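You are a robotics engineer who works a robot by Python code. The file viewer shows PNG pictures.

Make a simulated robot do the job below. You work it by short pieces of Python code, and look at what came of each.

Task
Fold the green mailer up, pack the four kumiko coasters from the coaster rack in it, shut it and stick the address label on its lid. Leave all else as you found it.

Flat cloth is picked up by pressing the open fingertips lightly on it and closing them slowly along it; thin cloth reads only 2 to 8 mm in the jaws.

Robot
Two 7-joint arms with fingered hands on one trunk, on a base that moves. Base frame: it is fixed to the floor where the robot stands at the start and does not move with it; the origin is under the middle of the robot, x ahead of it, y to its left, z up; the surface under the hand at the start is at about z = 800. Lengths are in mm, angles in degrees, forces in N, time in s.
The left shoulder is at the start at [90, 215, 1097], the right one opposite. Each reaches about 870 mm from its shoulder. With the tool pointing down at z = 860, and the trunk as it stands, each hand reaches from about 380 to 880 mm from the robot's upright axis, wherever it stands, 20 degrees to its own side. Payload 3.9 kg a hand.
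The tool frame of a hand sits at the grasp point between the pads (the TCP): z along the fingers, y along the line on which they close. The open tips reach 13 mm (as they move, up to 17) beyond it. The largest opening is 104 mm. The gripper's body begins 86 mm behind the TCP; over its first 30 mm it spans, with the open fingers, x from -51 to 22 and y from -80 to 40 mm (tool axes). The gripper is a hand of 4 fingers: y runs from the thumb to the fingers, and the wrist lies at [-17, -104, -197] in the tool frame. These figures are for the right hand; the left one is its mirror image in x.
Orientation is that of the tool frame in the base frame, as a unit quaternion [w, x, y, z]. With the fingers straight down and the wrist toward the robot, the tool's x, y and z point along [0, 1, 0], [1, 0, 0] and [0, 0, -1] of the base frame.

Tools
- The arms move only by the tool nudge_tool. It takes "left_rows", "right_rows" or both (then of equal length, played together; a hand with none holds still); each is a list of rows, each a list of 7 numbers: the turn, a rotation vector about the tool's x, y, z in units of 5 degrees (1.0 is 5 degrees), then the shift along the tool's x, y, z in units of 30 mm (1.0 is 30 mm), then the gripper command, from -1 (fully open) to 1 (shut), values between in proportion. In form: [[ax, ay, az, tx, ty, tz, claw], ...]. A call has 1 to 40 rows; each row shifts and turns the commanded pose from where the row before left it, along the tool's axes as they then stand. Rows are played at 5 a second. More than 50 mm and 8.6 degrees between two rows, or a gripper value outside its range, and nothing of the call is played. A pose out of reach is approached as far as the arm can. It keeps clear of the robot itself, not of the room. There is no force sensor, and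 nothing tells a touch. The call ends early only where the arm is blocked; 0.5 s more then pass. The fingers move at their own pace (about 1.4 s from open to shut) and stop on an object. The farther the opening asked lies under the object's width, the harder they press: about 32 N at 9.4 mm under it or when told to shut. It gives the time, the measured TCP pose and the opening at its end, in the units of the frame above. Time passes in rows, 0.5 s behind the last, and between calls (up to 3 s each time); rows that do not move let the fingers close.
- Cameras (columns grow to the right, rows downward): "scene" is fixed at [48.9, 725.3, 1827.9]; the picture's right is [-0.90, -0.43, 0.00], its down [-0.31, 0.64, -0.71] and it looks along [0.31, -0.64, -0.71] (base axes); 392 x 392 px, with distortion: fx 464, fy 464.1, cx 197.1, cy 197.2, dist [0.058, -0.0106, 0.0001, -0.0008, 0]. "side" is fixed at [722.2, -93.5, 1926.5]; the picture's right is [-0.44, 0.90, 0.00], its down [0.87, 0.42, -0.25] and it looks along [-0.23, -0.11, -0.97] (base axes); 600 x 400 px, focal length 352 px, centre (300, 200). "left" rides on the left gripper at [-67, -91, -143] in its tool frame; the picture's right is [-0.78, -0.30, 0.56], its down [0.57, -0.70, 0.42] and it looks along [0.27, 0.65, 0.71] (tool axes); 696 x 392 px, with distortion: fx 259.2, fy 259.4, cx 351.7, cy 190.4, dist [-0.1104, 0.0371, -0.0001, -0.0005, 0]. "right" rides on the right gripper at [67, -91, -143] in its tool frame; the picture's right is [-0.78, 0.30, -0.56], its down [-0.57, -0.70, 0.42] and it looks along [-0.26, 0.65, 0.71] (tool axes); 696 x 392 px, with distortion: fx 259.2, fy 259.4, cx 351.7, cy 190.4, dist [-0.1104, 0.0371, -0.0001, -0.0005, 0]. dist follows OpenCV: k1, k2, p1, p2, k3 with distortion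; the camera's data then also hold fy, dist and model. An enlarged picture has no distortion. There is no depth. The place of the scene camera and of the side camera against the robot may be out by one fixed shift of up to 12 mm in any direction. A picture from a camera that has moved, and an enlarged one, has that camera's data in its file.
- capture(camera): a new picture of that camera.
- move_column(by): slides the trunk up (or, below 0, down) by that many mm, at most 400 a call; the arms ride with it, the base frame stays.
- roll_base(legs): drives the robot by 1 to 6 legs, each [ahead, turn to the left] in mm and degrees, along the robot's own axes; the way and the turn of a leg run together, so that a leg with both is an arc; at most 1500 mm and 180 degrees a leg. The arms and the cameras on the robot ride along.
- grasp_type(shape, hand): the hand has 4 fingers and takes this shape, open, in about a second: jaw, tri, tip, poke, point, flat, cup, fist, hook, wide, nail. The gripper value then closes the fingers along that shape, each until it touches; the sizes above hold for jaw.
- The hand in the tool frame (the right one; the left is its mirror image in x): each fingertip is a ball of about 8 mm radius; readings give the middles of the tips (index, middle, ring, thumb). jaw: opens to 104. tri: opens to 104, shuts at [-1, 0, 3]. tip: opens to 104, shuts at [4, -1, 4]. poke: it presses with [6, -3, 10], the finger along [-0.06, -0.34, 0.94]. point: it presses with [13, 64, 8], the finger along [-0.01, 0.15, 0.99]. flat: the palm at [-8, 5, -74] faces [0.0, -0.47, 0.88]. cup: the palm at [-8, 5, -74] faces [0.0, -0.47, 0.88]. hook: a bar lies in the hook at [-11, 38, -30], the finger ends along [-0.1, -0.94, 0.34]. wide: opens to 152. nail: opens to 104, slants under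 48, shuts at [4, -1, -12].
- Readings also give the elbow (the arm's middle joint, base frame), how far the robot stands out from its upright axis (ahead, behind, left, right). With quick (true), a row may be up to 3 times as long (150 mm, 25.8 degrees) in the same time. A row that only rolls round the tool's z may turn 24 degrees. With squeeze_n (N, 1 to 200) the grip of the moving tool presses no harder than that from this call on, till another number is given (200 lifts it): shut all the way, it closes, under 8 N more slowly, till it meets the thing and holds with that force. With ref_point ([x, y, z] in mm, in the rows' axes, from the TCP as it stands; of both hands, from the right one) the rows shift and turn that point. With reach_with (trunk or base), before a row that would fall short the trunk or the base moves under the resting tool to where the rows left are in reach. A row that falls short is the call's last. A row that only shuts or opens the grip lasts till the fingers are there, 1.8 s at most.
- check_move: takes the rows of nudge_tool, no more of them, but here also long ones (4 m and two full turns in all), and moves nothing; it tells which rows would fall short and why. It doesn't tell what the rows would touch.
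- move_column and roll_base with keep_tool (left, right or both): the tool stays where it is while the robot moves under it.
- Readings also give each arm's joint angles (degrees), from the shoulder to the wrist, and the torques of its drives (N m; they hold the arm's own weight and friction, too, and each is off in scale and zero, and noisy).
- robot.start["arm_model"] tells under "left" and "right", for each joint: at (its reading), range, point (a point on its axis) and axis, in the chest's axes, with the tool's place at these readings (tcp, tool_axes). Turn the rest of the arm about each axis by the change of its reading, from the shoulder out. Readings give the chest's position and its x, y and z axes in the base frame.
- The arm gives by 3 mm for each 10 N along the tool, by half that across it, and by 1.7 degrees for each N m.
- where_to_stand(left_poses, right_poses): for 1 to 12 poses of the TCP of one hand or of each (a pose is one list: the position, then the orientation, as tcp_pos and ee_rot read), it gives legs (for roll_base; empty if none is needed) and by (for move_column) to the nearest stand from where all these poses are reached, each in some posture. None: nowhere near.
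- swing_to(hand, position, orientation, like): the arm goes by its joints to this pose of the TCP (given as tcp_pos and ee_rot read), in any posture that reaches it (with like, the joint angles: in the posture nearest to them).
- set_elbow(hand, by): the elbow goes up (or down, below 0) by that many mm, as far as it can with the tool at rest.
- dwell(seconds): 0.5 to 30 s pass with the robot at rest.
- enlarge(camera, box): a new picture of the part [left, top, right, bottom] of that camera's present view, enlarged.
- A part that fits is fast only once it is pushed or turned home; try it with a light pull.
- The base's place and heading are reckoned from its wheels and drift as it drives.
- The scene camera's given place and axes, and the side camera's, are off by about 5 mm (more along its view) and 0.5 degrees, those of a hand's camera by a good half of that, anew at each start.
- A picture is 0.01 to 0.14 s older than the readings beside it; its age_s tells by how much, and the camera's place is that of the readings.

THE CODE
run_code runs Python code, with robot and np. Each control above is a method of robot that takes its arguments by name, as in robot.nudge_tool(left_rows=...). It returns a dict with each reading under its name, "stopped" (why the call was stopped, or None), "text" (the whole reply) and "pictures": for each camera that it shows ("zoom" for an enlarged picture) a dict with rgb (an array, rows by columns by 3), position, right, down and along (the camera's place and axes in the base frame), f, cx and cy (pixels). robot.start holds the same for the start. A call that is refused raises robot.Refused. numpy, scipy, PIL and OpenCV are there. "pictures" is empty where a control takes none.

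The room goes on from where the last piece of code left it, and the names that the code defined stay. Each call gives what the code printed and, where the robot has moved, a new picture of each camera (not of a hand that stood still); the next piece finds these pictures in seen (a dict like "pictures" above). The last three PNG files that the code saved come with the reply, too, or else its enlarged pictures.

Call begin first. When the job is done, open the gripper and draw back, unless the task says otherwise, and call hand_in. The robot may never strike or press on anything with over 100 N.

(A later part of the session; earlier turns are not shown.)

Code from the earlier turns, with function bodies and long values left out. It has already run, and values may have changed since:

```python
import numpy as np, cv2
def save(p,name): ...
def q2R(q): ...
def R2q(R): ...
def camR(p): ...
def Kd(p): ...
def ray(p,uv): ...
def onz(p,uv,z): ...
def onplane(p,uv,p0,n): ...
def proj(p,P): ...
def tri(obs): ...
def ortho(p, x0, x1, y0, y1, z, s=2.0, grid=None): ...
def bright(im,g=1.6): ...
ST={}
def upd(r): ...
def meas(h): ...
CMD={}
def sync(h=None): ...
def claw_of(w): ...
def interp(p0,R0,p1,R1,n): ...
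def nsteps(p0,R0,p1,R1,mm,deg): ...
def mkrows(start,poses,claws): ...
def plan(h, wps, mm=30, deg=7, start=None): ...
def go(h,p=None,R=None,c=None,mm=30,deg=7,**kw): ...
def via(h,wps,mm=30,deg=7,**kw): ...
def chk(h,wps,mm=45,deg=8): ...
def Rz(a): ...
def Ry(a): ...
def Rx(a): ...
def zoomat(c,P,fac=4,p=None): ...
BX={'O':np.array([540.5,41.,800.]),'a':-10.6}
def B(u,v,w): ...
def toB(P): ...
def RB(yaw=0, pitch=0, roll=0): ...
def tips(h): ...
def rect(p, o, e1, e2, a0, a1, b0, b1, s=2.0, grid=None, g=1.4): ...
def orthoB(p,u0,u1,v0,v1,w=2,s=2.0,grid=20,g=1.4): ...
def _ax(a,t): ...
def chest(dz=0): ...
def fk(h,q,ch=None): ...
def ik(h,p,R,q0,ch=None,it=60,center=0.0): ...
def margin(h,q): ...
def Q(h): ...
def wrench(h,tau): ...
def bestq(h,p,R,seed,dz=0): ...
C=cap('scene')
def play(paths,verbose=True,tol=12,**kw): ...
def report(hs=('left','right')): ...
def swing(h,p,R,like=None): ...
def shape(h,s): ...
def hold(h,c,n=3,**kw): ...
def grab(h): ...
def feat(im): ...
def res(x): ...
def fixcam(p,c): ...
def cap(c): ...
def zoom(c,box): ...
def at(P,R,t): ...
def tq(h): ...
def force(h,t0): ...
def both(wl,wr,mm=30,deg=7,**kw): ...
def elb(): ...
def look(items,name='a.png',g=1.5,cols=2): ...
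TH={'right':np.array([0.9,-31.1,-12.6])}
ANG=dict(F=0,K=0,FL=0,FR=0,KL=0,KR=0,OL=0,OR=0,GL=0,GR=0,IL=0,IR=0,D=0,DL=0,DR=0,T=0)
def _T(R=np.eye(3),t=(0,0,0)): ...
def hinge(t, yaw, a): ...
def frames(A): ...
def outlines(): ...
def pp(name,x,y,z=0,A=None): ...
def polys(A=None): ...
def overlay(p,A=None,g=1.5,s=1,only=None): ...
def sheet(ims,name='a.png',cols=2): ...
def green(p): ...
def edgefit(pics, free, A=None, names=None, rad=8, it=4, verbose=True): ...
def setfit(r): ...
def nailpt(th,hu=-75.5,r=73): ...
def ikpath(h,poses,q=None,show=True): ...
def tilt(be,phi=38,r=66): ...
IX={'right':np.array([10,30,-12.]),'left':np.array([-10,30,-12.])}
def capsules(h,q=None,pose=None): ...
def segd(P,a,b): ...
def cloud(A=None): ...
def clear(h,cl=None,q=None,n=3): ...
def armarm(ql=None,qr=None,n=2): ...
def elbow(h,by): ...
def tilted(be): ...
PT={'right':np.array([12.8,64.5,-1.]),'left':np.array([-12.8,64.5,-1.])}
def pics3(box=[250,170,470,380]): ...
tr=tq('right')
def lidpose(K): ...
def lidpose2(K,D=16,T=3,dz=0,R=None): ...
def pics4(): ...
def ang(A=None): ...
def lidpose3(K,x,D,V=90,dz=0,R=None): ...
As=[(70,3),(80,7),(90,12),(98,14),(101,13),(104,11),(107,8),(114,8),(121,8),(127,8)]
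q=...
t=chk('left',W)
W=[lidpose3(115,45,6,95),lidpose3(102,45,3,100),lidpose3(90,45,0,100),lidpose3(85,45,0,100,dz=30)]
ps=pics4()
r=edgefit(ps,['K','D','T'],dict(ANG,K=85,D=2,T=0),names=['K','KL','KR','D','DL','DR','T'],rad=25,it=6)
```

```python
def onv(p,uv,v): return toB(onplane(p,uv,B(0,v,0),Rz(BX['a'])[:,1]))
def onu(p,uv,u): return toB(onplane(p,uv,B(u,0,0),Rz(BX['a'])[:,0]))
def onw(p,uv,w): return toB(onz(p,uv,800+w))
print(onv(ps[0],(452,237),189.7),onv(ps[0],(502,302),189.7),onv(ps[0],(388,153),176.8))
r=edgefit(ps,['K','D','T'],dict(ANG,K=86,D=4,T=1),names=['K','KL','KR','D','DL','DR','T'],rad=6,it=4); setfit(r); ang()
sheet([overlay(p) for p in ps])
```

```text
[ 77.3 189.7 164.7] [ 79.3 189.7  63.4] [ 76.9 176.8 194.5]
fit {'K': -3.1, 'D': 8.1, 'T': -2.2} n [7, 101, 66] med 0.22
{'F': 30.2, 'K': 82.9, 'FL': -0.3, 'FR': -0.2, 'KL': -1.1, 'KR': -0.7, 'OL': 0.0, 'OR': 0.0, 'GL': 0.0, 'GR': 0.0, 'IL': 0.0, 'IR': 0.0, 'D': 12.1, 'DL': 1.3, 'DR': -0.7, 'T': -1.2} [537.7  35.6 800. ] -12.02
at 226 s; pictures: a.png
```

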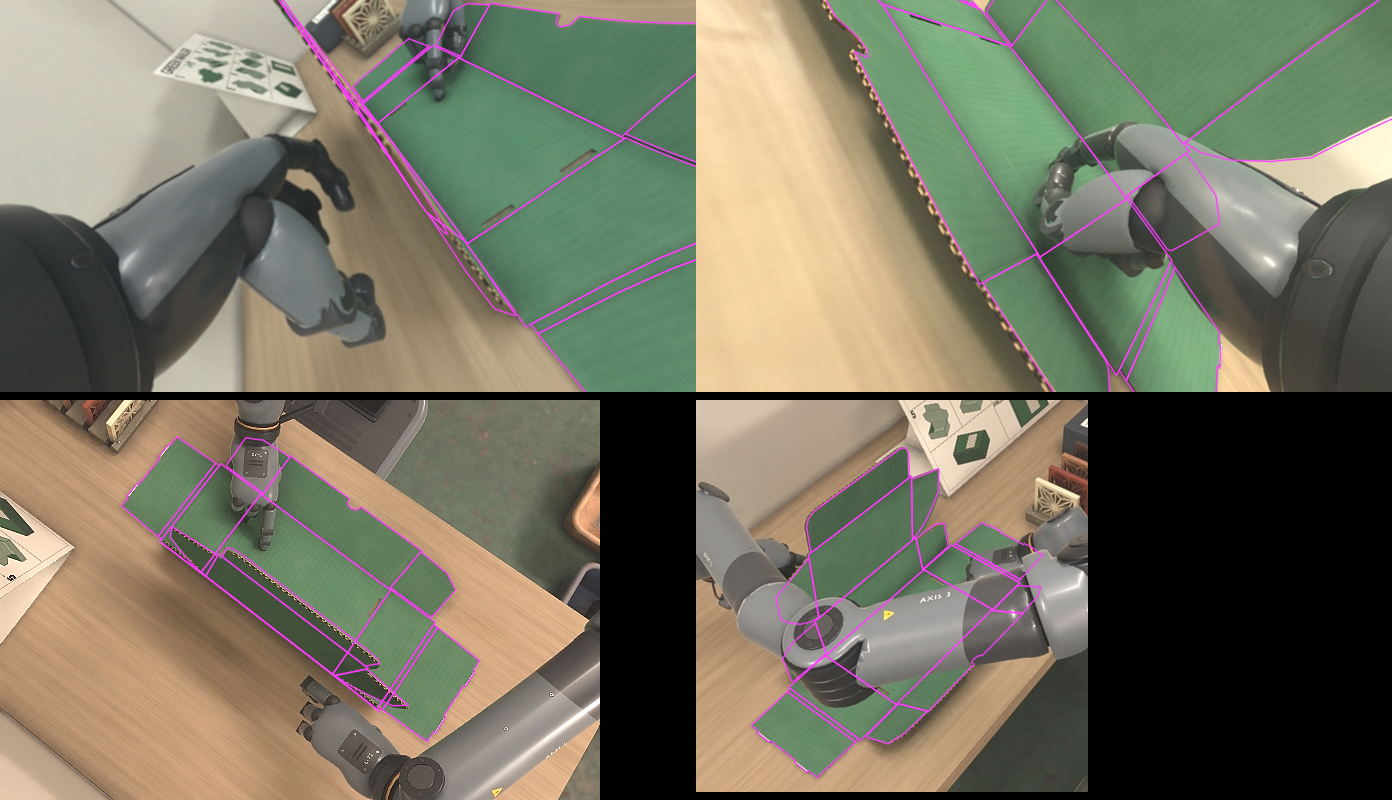

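```python
src=open('h7.py').read()
a=src.index('def edgefit');b=src.index('def setfit')
ef=src[a:b]
ef=ef.replace("c=(P-p['position'])@camR(p);uv=proj(p,P);t=proj(p,P+Tn)-uv;","Zn=M[:,:3,2]@R.T;dd=p['position']-P0;cs=np.sum(Zn*dd,1)/np.linalg.norm(dd,axis=1);off=Zn*np.sign(cs)[:,None]*1.3;P=P0+off\n            c=(P-p['position'])@camR(p);uv=proj(p,P);t=proj(p,P+Tn)-uv;")
ef=ef.replace("ob=[];rr=","P0=P;ob=[];rr=").replace("np.where((c[:,2]>30)&","np.where((np.abs(cs)>0.08)&(c[:,2]>30)&")
ef=ef.replace("n[idx],sc[idx]))","n[idx],sc[idx],off[idx]))").replace("proj(p,P[i])-t)*n,1)/s for p,i,t,n,s in ob]","proj(p,P[i]+of)-t)*n,1)/s for p,i,t,n,s,of in ob]")
open('h9.py','w').write(ef); exec(ef)
via('left',[(B(137,270,120),RB(-90,5)),(B(0,300,150),RB(-70,10))],mm=25); elbow('left',-120)
ps=pics4()
r=edgefit(ps,['u','v','a','F','K','D','T'],dict(ANG,K=87,D=4,T=0,DL=0,DR=0,KL=0,KR=0),rad=6,it=4); setfit(r); ang()
sheet([overlay(p) for p in ps])
```

```text
left B [ -0.6 301.  147.8] err [-0.6  1.  -2.2] rot [-0.   0.1  0.3] w 46.1 q [27, 95, -43, 89, 146, -63, -88]

  left B [ -0.8 300.5 147.8] err [-0.8  0.5 -2.2] rot [-0.   0.3  0.2] w 46.1 q [2, 72, 2, 91, 116, -78, -73]
  elbows [-374.  362.  352.] [-310. -520.  218.]
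fit {'u': 0.1, 'v': 0.4, 'a': 0.0, 'F': -0.5, 'K': -2.9, 'D': 6.2, 'T': -1.2} n [70, 40, 241, 222] med 0.43
{'F': 29.7, 'K': 84.1, 'FL': -0.3, 'FR': -0.2, 'KL': 0.0, 'KR': 0.0, 'OL': 0.0, 'OR': 0.0, 'GL': 0.0, 'GR': 0.0, 'IL': 0.0, 'IR': 0.0, 'D': 10.2, 'DL': 0.0, 'DR': 0.0, 'T': -1.2} [537.9  36.1 800. ] -12.0
at 231 s; pictures: scene, left, side, a.png
```

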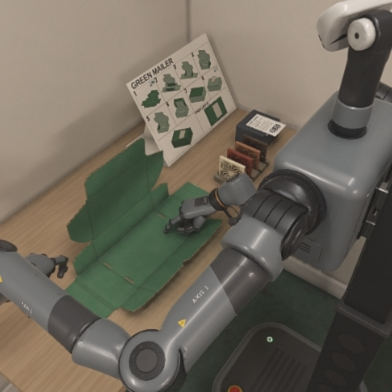

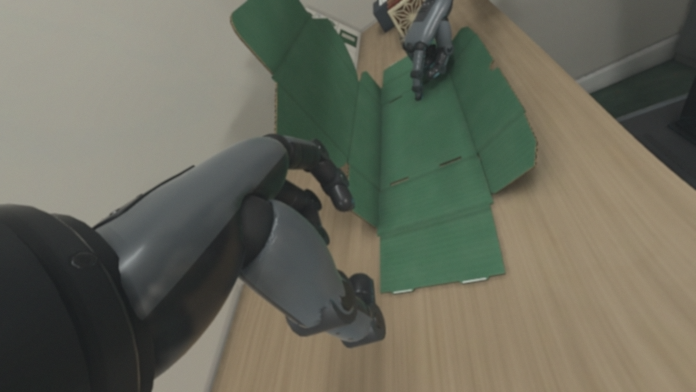

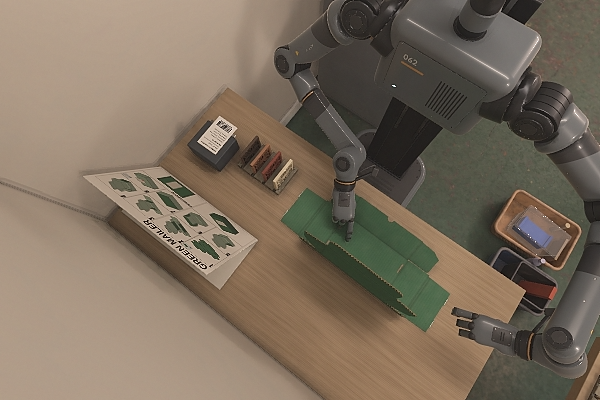

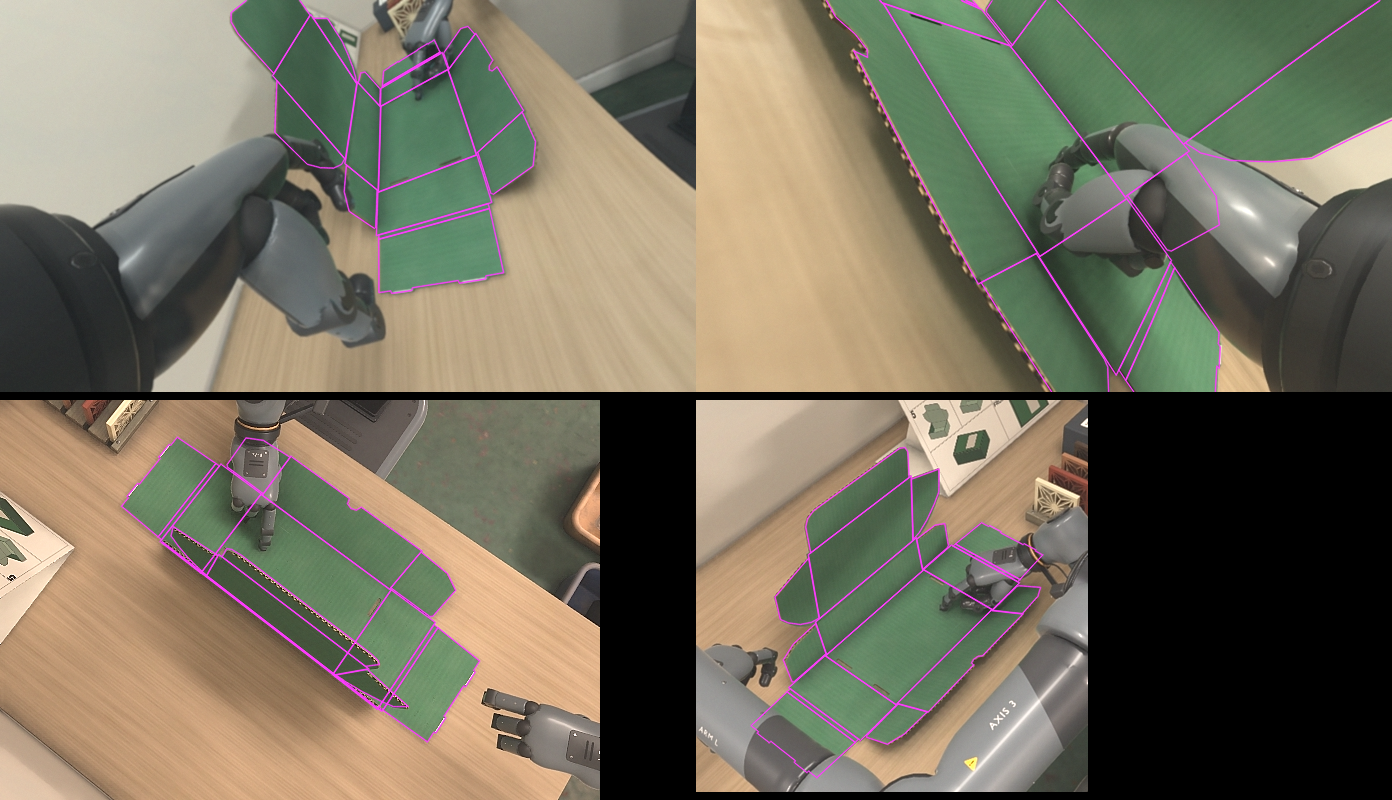

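```python
via('right',[(CMD['right'][0]+[0,0,40],),(B(-120,-110,120),RB(10,10))],mm=20)
shape('right','nail'); hold('right',0.12,4,verbose=False)
shape('left','jaw'); hold('left',-0.1,3,verbose=False)
RL=RB(-90)
W=[(B(0,150,130),RL),(B(8,45,100),RL),(B(8,45,20),RL)]
q=ikpath('left',W); print(clear('left',cloud(dict(ANG,F=129)),q,4))
via('left',W,mm=20); elb(); print(clear('left',cloud(dict(ANG,F=129)),None,4)); tl=tq('left')
go('left',B(8,45,7),mm=4); print(force('left',tl))
RN=RB(0,8);V=-62
def fpose(F,r=62):
    return at(B(*pp('F',r,-V,-9.5,dict(ANG,F=F))),RN,TH['right']),RN
q=ikpath('right',[fpose(F) for F in (40,90,129)]); print(armarm(None,q,3),clear('right',cloud(dict(ANG,F=129)),q))
```

```text
right B [-120.9 -111.2  120.2] err [-0.9 -1.2  0.2] rot [ 0.1  0.3 -0.2] w 0.0 q [10, 28, -74, 134, -27, -92, 68]
   [  0. 150. 130.] q [ 18.  70. -21. 109. 105. -75. -64.] e 0.0 m 35 wr [ 17. 254. 327.] el [-321.  351.  351.]
   [  8.  45. 100.] q [ 27.  62. -36. 113.  93. -68. -52.] e 0.0 m 31 wr [ 25. 149. 297.] el [-280.  325.  324.]
   [ 8. 45. 20.] q [ 25.  56. -42. 104.  89. -63. -59.] e 0.0 m 40 wr [ 25. 149. 217.] el [-281.  308.  295.]
[(8, 'fl', 'DL'), (9, 'wr', 'DL'), (20, 'th', 'F'), (21, 'b2', 'D')]
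  left B [ 7.  44.8 20. ] err [-1.  -0.2  0. ] rot [-0.2  0.4  0.1] w 57.0 q [21, 51, -36, 104, 84, -68, -59]
  elbows [-290.  298.  270.] [-326. -467.  181.]
[(7, 'fl', 'DL'), (8, 'wr', 'DL'), (20, 'b2', 'D'), (20, 'th', 'F')]
  left B [ 6.4 42.1 16.2] err [-1.6 -2.9  9.2] rot [0.  0.  0.3] w 58.0 q [21, 50, -36, 103, 84, -67, -59]
[-1.6  0.4 14.1]
   [-98. -63.  26.] q [  0.  11. -69. 106. -38. -82.  72.] e 0.0 m 33 wr [-229.  -80.  206.] el [-383. -383.  154.]
   [-54. -63.  55.] q [  3.   6. -62. 106. -35. -82.  64.] e 0.0 m 29 wr [-185.  -80.  235.] el [-369. -359.  154.]
   [-13. -63.  48.] q [  9.   6. -59. 101. -30. -80.  65.] e 0.0 m 29 wr [-143.  -80.  228.] el [-335. -358.  159.]
[(45, 'b1', 'b1'), (56, 'b2', 'b1'), (72, 'b1', 'th')] [(35, 'th', 'F'), (55, 'b1', 'F'), (55, 'b2', 'F')]
at 245 s; pictures: scene, right, left, side
```

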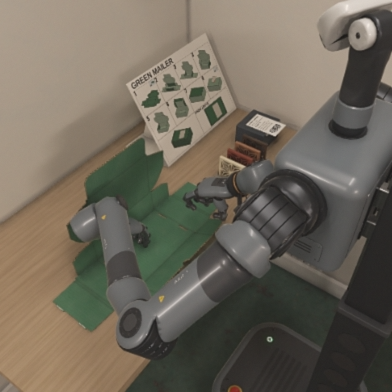

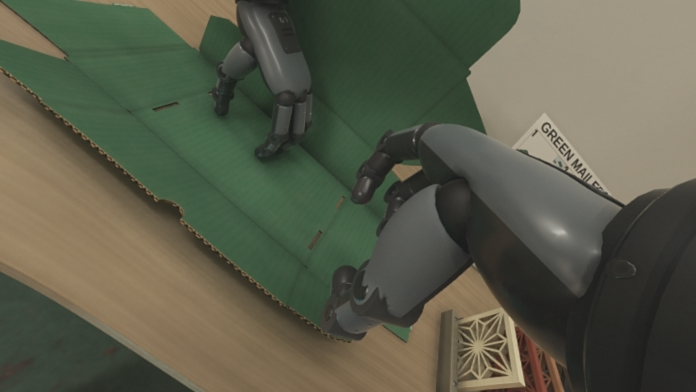

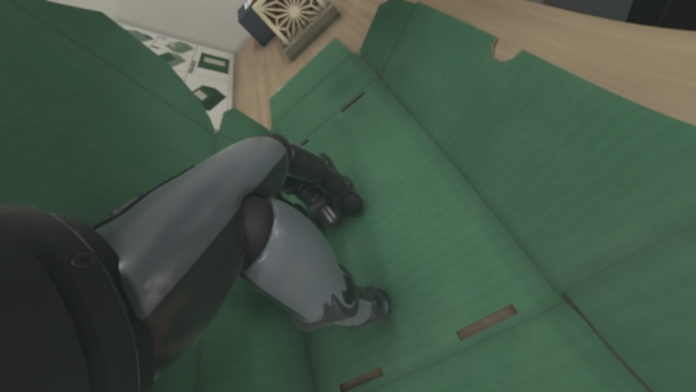

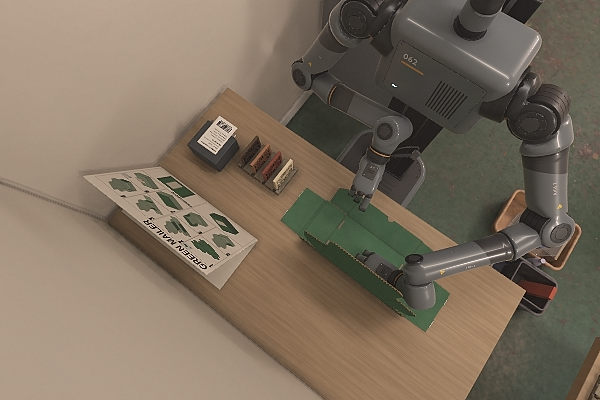

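```python
via('right',[(at(B(-168,V,80),RN,TH['right']),RN),(at(B(-168,V,22),RN,TH['right']),RN),(at(B(-139,V,20),RN,TH['right']),RN)],mm=12)
via('right',[fpose(F,r) for F,r in [(40,67),(50,65),(60,63),(70,62),(80,62),(90,62),(100,62),(108,62),(116,62),(124,62)]],mm=6); print(force('left',tl))
pa=[cap('left'),cap('right'),zoom('side',[280,170,470,340])]
r1=edgefit(pa,['u','v','a'],dict(ANG,F=124),names=['OL','OR','IL','IR','GL','GR'],rad=8); setfit((r1[0],r1[1],ANG))
via('right',[fpose(F) for F in (114,104,94,84,74)]+[(at(B(-125,V,110),RN,TH['right']),),(at(B(-125,V,150),RN,TH['right']),)],mm=10)
ps=[cap('left'),cap('right'),zoom('side',[280,170,470,340])]
r=edgefit(ps,['F','FL','FR'],dict(ANG,F=84),names=['F','FL','FR'],rad=14,it=5); setfit(r); ang()
sheet([overlay(pa[0],r1[2]),overlay(pa[2],r1[2])]+[overlay(p) for p in ps])
```

```text
right B [-106.1  -64.4   11.3] err [ 0.3 -1.5 -0.6] rot [ 0.2 -0.2 -0.1] w 45.0 q [11, 17, -78, 107, -31, -87, 84]
  right B [-19.4 -63.7  50.6] err [-1.9 -0.8  0.5] rot [ 0.3 -0.2 -0.1] w 45.4 q [19, 14, -67, 104, -21, -85, 76]
[ 3.2 -1.2 12.1]
fit {'u': 2.9, 'v': -1.1, 'a': 1.1} n [4, 30, 102] med 0.32
  right B [-93.3 -64.5 140. ] err [-0.8 -1.  -1.9] rot [ 0.3 -0.2 -0.1] w 45.7 q [16, 12, -71, 122, -26, -103, 70]
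fit {'F': -4.3, 'FL': 0.7, 'FR': -1.7} n [43, 56, 46] med 0.48
{'F': 79.7, 'K': 84.1, 'FL': 0.3, 'FR': -2.0, 'KL': 0.0, 'KR': 0.0, 'OL': 0.0, 'OR': 0.0, 'GL': 0.0, 'GR': 0.0, 'IL': 0.0, 'IR': 0.0, 'D': 10.2, 'DL': 0.0, 'DR': 0.0, 'T': -1.2} [540.5  34.4 800. ] -10.86
at 258 s; pictures: scene, right, left, side, a.png
```

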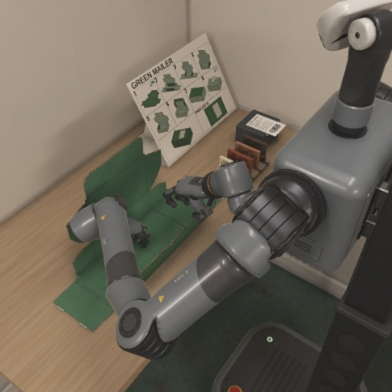

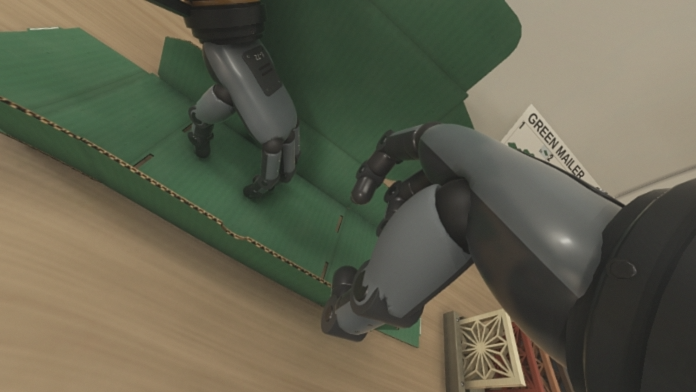

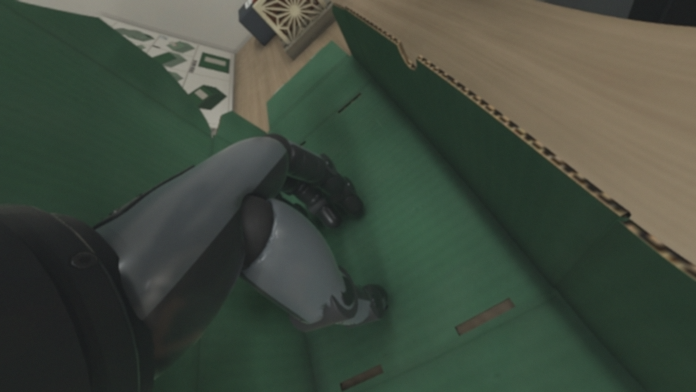

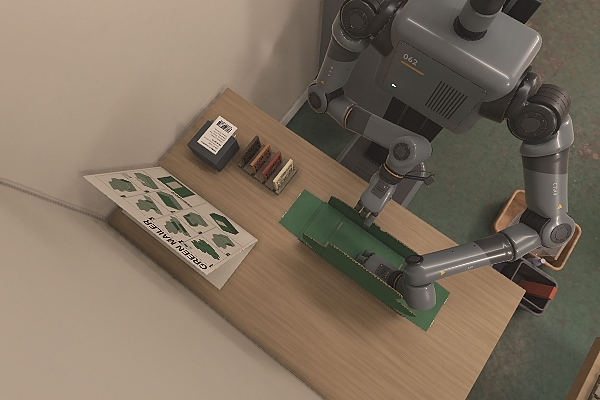

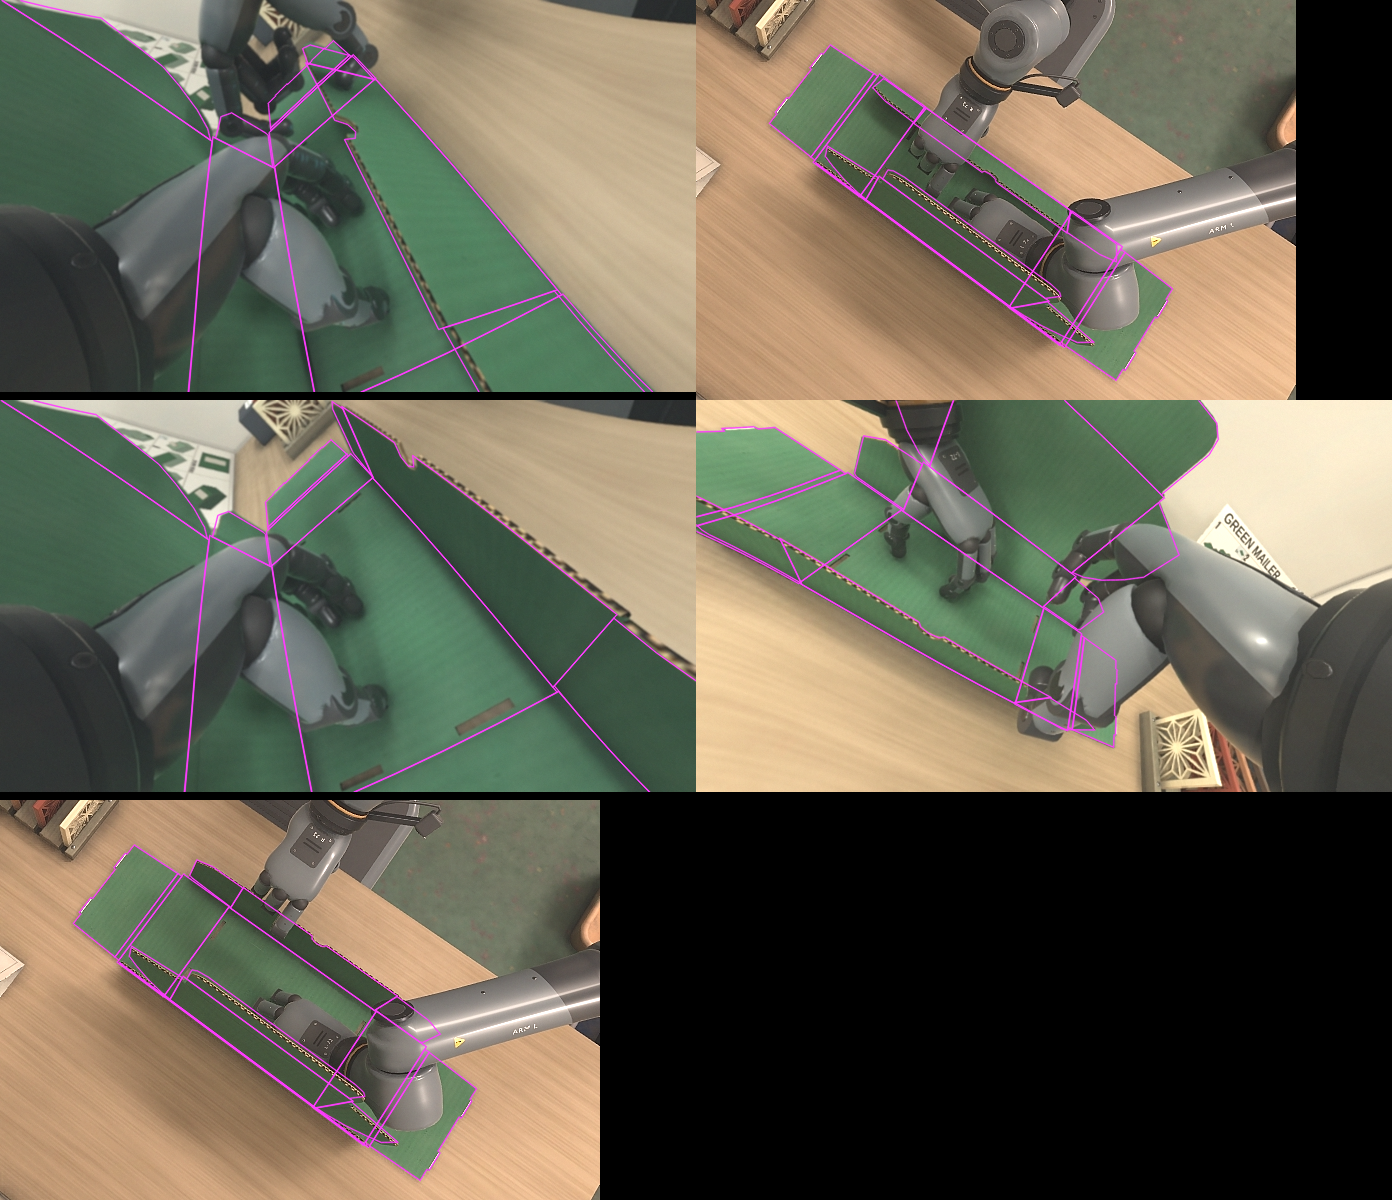

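```python
V=-60
go('left',CMD['left'][0]+[0,0,-1.5],verbose=False)
via('right',[(at(B(-112,V,110),RN,TH['right']),),fpose(70)]+[fpose(F) for F in (80,90,100,108,116,123,130)],mm=7); print(force('left',tl))
pa=[cap('left'),cap('right'),zoom('side',[280,170,470,340])]
r1=edgefit(pa,['u','v','a'],dict(ANG,F=128),names=['OL','OR','IL','IR','GL','GR'],rad=8); setfit((r1[0],r1[1],ANG))
via('right',[fpose(F) for F in (120,110,100,90,78)]+[(at(B(-120,V,110),RN,TH['right']),),(at(B(-120,V,150),RN,TH['right']),)],mm=10)
ps=[cap('left'),cap('right'),zoom('side',[280,170,470,340])]
r=edgefit(ps,['F','FL','FR'],dict(ANG,F=87),names=['F','FL','FR'],rad=10,it=5); setfit(r); ang()
sheet([overlay(pa[0],r1[2])]+[overlay(p) for p in ps])
```

```text
right B [-12.7 -62.9  47.4] err [-1.  -1.4  0.4] rot [ 0.3 -0.2  0.1] w 45.4 q [20, 14, -66, 102, -20, -84, 75]
[ 1.4  1.6 16.4]
fit {'u': -0.0, 'v': 0.3, 'a': -0.0} n [5, 22, 102] med 0.24
  right B [-88.6 -61.5 140.2] err [-1.2  0.1 -1.7] rot [ 0.3 -0.2 -0.1] w 45.7 q [17, 11, -70, 121, -25, -103, 70]
fit {'F': 2.4, 'FL': -1.3, 'FR': 1.9} n [33, 50, 44] med 0.34
{'F': 89.4, 'K': 84.1, 'FL': -1.0, 'FR': -0.1, 'KL': 0.0, 'KR': 0.0, 'OL': 0.0, 'OR': 0.0, 'GL': 0.0, 'GR': 0.0, 'IL': 0.0, 'IR': 0.0, 'D': 10.2, 'DL': 0.0, 'DR': 0.0, 'T': -1.2} [540.5  34.7 800. ] -10.86
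at 268 s; pictures: scene, right, side, a.png
```

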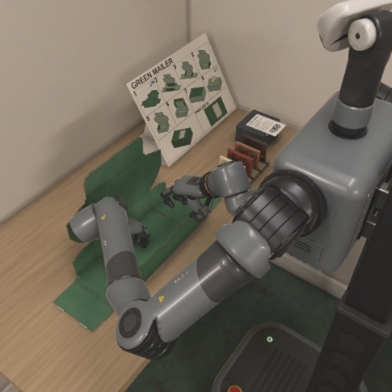

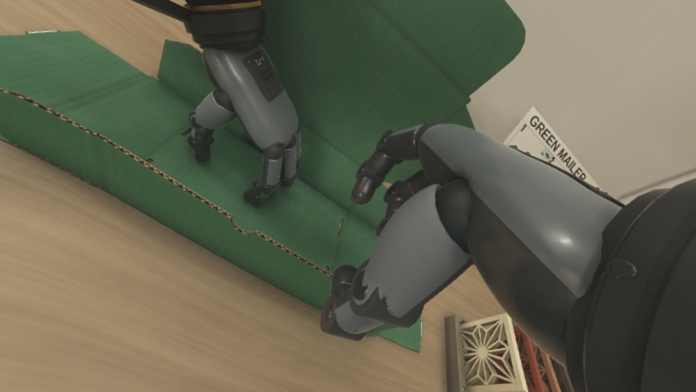

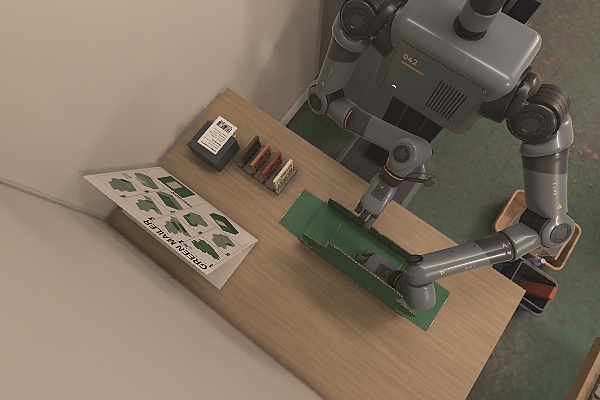

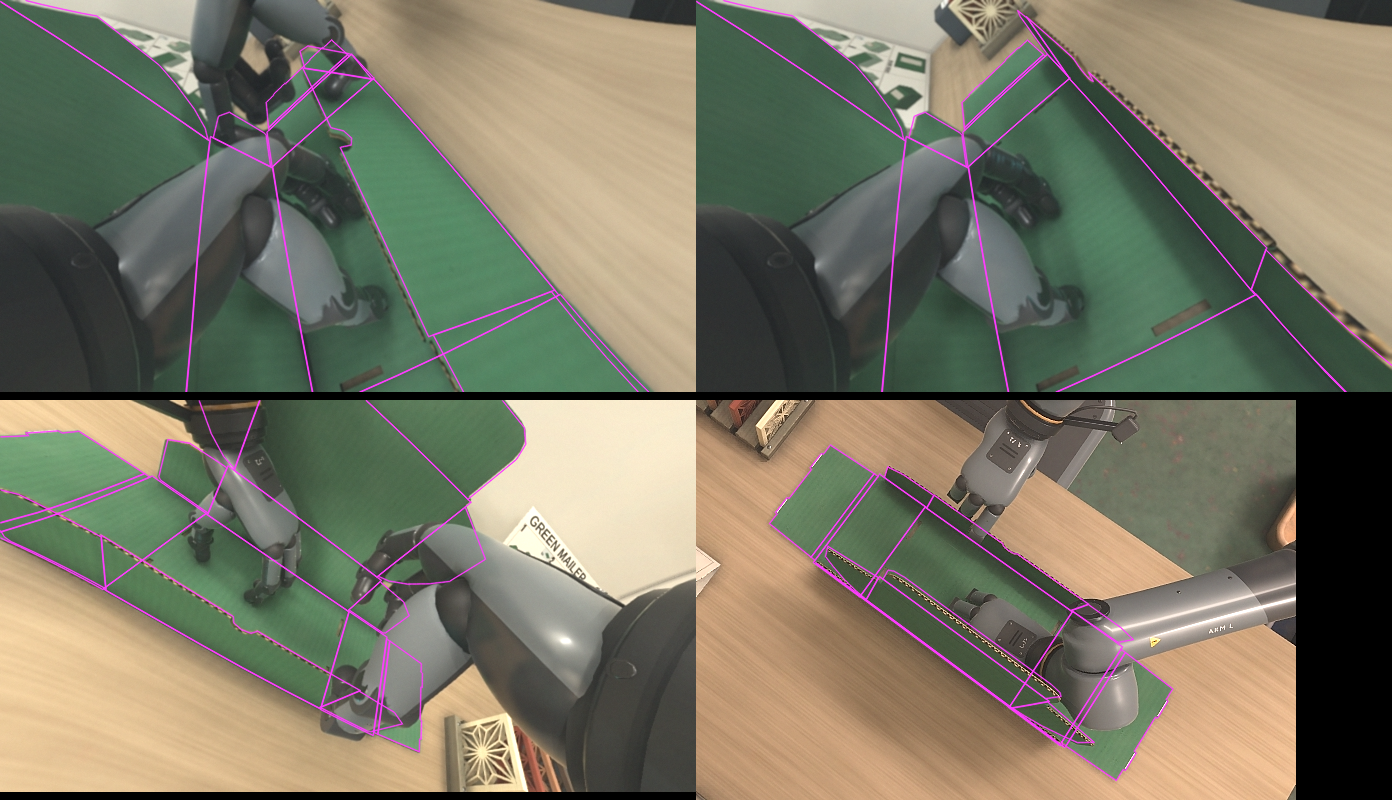

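```python
HELP10=r'''
MCP=[(11,21,-69),(-11,24,-67),(-33,19,-70)]
FOLD={1:[(-11,27,-28),(-11,3,-31),(-11,-6,-50)],2:[(-31,22,-32),(-30,-1,-38),(-30,-9,-57)]}
def fingers(shape,width=None):
    # right-hand tool frame: lists of joints per digit (index, middle, ring, thumb)
    if shape=='point':
        return [[MCP[0],(12,49,-42),(13,61,-20),(13,64,-1)],[MCP[1]]+FOLD[1],[MCP[2]]+FOLD[2],[(5,-40,-95),(20,-18,-52),(22,10,-36),(20,31,-27)]]
    if shape=='poke':
        return [[MCP[0],(8,18,-30),(7,6,-15),(6,0,3)],[MCP[1]]+FOLD[1],[MCP[2]]+FOLD[2],[(5,-40,-95),(18,-42,-50),(18,-20,-30),(12,0,-37)]]
    h=width/2+8
    if shape=='nail':
        return [[MCP[0],(10,h+20,-42),(10,h+16,-22),(10,h-1,-12)],[MCP[1]]+FOLD[1],[MCP[2]]+FOLD[2],[(0,-42,-100),(0,-h-22,-58),(0,-h-20,-26),(0,-h,-12)]]
    k=np.interp(h,[8,60],[22,-4])
    f=[[MCP[i],(x,h+k,-36),(x,h+k*.25+1,-16),(x,h,z)] for i,(x,z) in enumerate([(np.interp(h,[8,60],[7,12]),3.5),(-11,4),(np.interp(h,[8,60],[-30,-35]),0)])]
    if shape=='tip': f=[f[0],[MCP[1]]+FOLD[1],[MCP[2]]+FOLD[2]]
    return f+[[(0,-42,-100),(0,-np.interp(h,[8,60],[28,55]),-52),(0,-h-np.interp(h,[8,60],[6,0]),-20),(0,-h,2)]]
def handcaps(h,p,R,shape=None,width=None):
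    shape=shape or ST[h+'_shape'];width=ST[h+'_gripper_width'] if width is None else width
    m=np.array([1 if h=='right' else -1,1,1.]);H=lambda *a:toB(p+R@(np.array(a,float)*m))
    C={'fl':(H(-17,-104,-197),H(-17,-68,-149),38),'b1':(H(2,-55,-130),H(6,8,-80),19),'b2':(H(-30,-55,-130),H(-32,8,-80),19),'cam':(H(67,-91,-143),H(72,-104,-157),22)}
    for nm,f in zip('IMRT',fingers(shape,width)):
        for j in range(3): C[nm+str(j)]=(H(*f[j]),H(*f[j+1]),([11,10,8] if nm!='T' else [19,12,8.5])[j])
    return C
def hclear(C,cl,skip=(),n=3):
    o=[]
    for k,(a,b,r) in C.items():
        d,nm=min((segd(P,a,b).min()-r-1.5,nm) for nm,P in cl.items() if (k,nm) not in skip);o.append((round(float(d)),k,nm))
        o.append((round(float(min(a[2],b[2])-r)),k,'table'))
    return sorted(o)[:n]
def cc(C1,C2,n=1):
    o=[]
    for k,(a,b,r) in C1.items():
        P=np.linspace(a,b,8)
        for k2,(a2,b2,r2) in C2.items(): o.append((round(float(segd(P,a2,b2).min()-r-r2)),k,k2))
    return sorted(o)[:n]
def drawcaps(im,p,C):
    im=np.ascontiguousarray(im)
    for k,(a,b,r) in C.items():
        W=np.array([B(*a),B(*b)]);c=(W-p['position'])@camR(p)
        if c[:,2].min()<30: continue
        uv=proj(p,W)
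        if np.abs(uv).max()>3000: continue
        for i in (0,1): cv2.circle(im,tuple(uv[i].round().astype(int).tolist()),int(r*p['f']/c[i,2]),(255,255,0),1,cv2.LINE_AA)
        cv2.line(im,tuple(uv[0].round().astype(int).tolist()),tuple(uv[1].round().astype(int).tolist()),(0,255,255),1,cv2.LINE_AA)
    return im
'''
open('h10.py','w').write(HELP10); exec(HELP10)
shape('right','point')
R=RB(35,-8)
go('right',at(B(-92,-168,110),R,PT['right']),R)
C=handcaps('right',*meas('right')); CL=handcaps('left',*meas('left'))
ps=[zoomat('scene',B(-110,-190,150),5),zoomat('side',B(-110,-190,150),5),zoomat('left',B(-110,-190,130),2),cap('right')]
sheet([drawcaps(bright(p['rgb'],1.8),p,C if i<3 else CL) for i,p in enumerate(ps)])
```

```text
BAD None ["right hand out of reach, approached as far as the arm can: row 6 (row 6: the arm would meet the robot's body; short by 7.0 mm and 2.0 degrees)"]
  right B [-135.2 -209.1  119.5] err [1.9 6.1 1.5] rot [ 0.1 -0.9 -1.4] w 95.9 q [-16, 13, -39, 144, -1, -94, 3]
Traceback (most recent call last):
  File "code52", line 51, in <module>
    go('right',at(B(-92,-168,110),R,PT['right']),R)
    ~~^^^^^^^^^^^^^^^^^^^^^^^^^^^^^^^^^^^^^^^^^^^^^
RuntimeError: move incomplete
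at 272 s; pictures: scene, right, side
```

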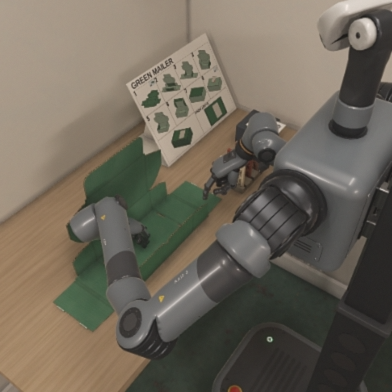

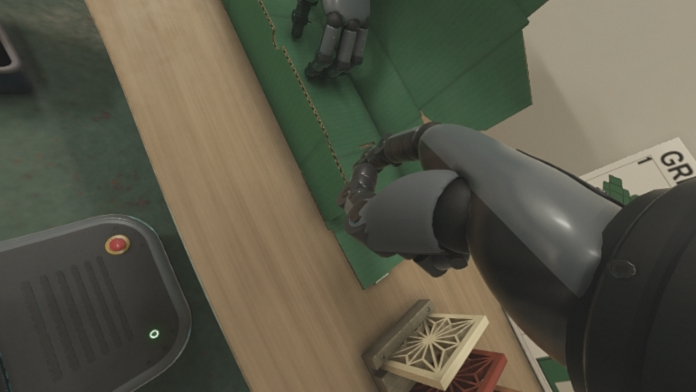

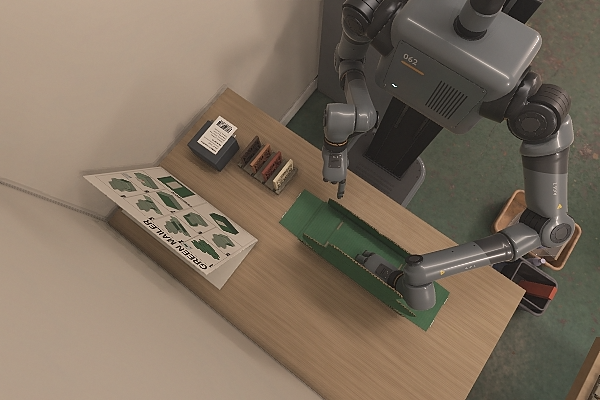

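```python
elb()
C=handcaps('right',*meas('right')); CL=handcaps('left',*meas('left'))
ps=[zoomat('scene',B(-130,-200,160),6),zoomat('side',B(-130,-200,160),6),zoomat('right',B(8,30,70),2.5),zoomat('left',B(-110,-190,130),2)]
ims=[drawcaps(bright(p['rgb'],1.8),p,CL if i==2 else C) for i,p in enumerate(ps)]
sheet(ims); sheet([cv2.resize(bright(ps[0]['rgb'],2),None,fx=2,fy=2,interpolation=cv2.INTER_CUBIC),cv2.resize(ims[0],None,fx=2,fy=2,interpolation=cv2.INTER_CUBIC)],'b.png')
```

```text
elbows [-284.  299.  271.] [-467. -397.  162.]
at 272 s; pictures: a.png, b.png
```

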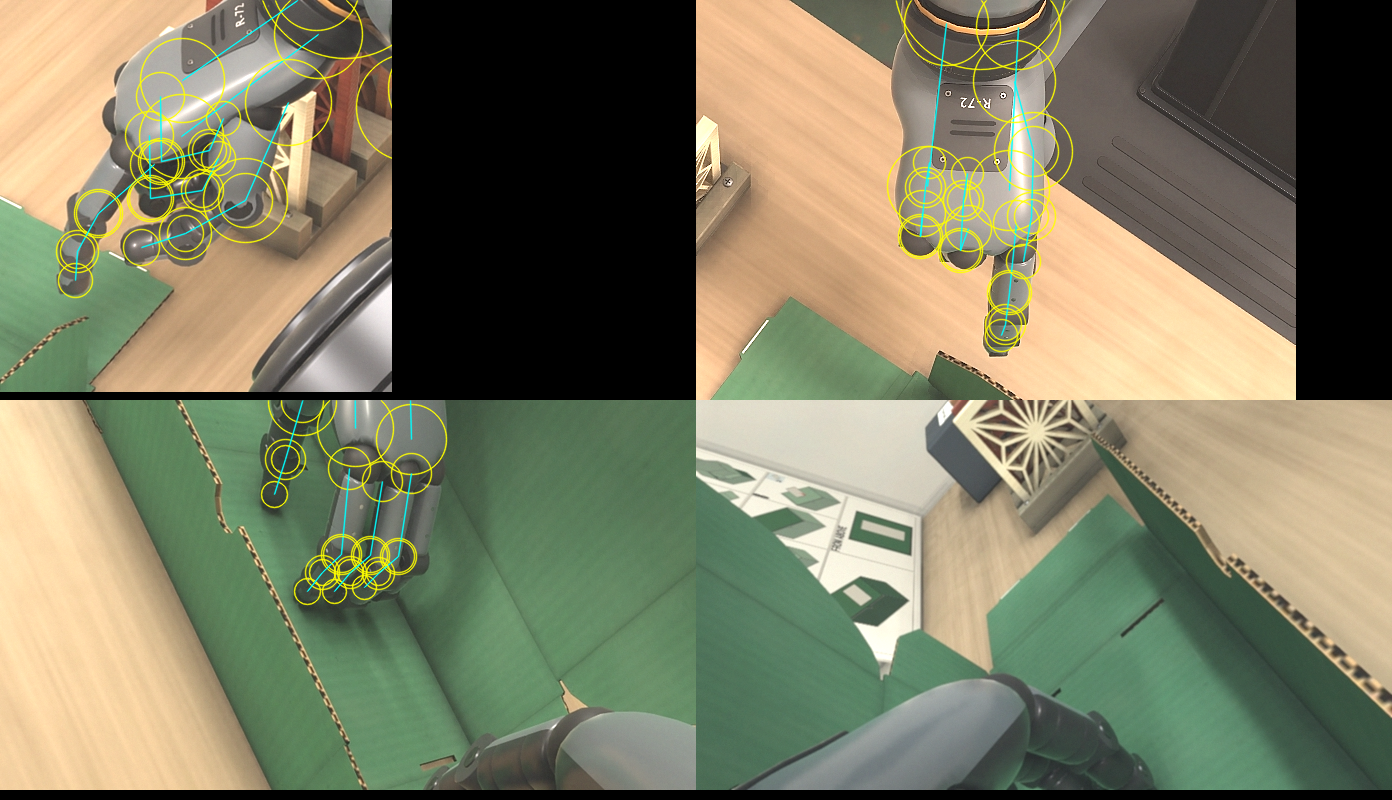

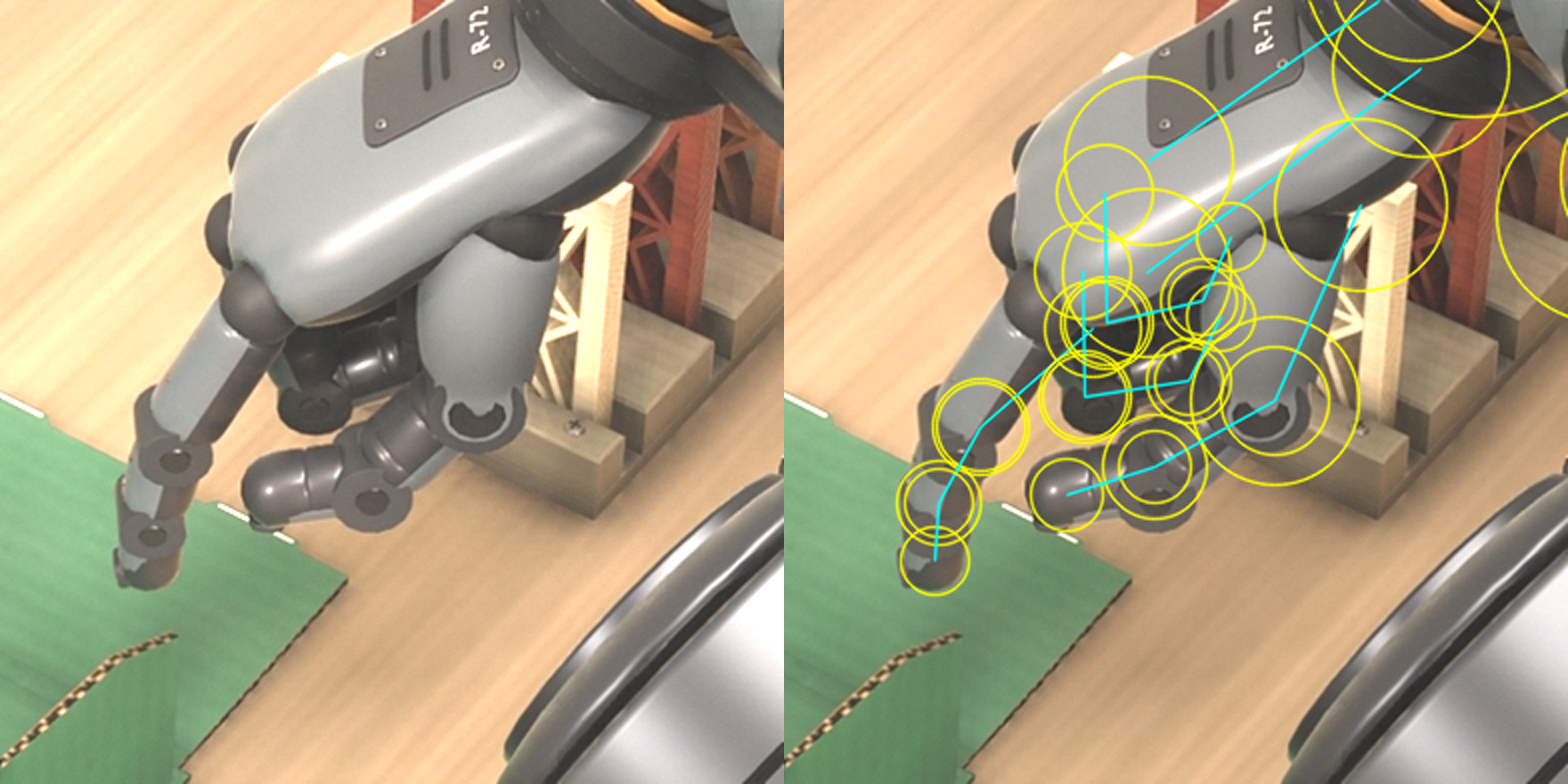

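```python
src=open('h10.py').read()
src=src.replace("MCP=[(11,21,-69),(-11,24,-67),(-33,19,-70)]","MCP=[(11,27,-75),(-11,30,-73),(-33,25,-76)]").replace("(12,49,-42),(13,61,-20),(13,64,-1)","(12,55,-36),(13,62,-15),(13,64,-1)").replace("(5,-40,-95),(20,-18,-52),(22,10,-36),(20,31,-27)","(5,-32,-95),(18,-20,-52),(22,6,-28),(20,31,-27)").replace("(x,h+k,-36),(x,h+k*.25+1,-16)","(x,h+k,-29),(x,h+k*.35+1,-11)").replace("(10,h+20,-42),(10,h+16,-22)","(10,h+19,-36),(10,h+11,-19)")
src=src.replace("H(6,8,-80),19","H(6,14,-84),18").replace("H(-32,8,-80),19","H(-32,14,-84),18")
open('h10.py','w').write(src); exec(src)
S=cap('side');Cn=cap('scene')
print('board TL',toB(tri([(S,(206,276)),(Cn,(126,81))])[0]),'TR',toB(tri([(S,(83,176)),(Cn,(203,33))])[0]),'BL',onw(S,(258,240),0),'BR',onw(S,(163,166),0),'back',onw(S,(222,287),0))
def boxcloud(c0,e1,e2,n1=12,n2=12): return np.array([np.array(c0)+a*np.array(e1)+b*np.array(e2) for a in np.linspace(0,1,n1) for b in np.linspace(0,1,n2)])
TL=tri([(S,(206,276)),(Cn,(126,81))])[0];BL=onz(S,(258,240),800);BR=onz(S,(163,166),800);BK=onz(S,(222,287),800)
OBST={'board':np.vstack([boxcloud(BL,TL-BL,BR-BL,25,35),np.linspace(BK,TL,25)])}
zs=zoom('side',[180,100,310,205]); zc=zoom('scene',[205,100,295,200]); zr=zoom('right',[340,260,540,392])
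sheet([bright(z['rgb'],1.6) for z in (zs,zc,zr)])
```

```text
board TL [ 307.  -293.8  274. ] TR [ 309.2 -708.5  266.7] BL [ 155.5 -297.     0. ] BR [ 150.5 -713.     0. ] back [ 336.9 -295.4    0. ]
at 272 s; pictures: a.png
```

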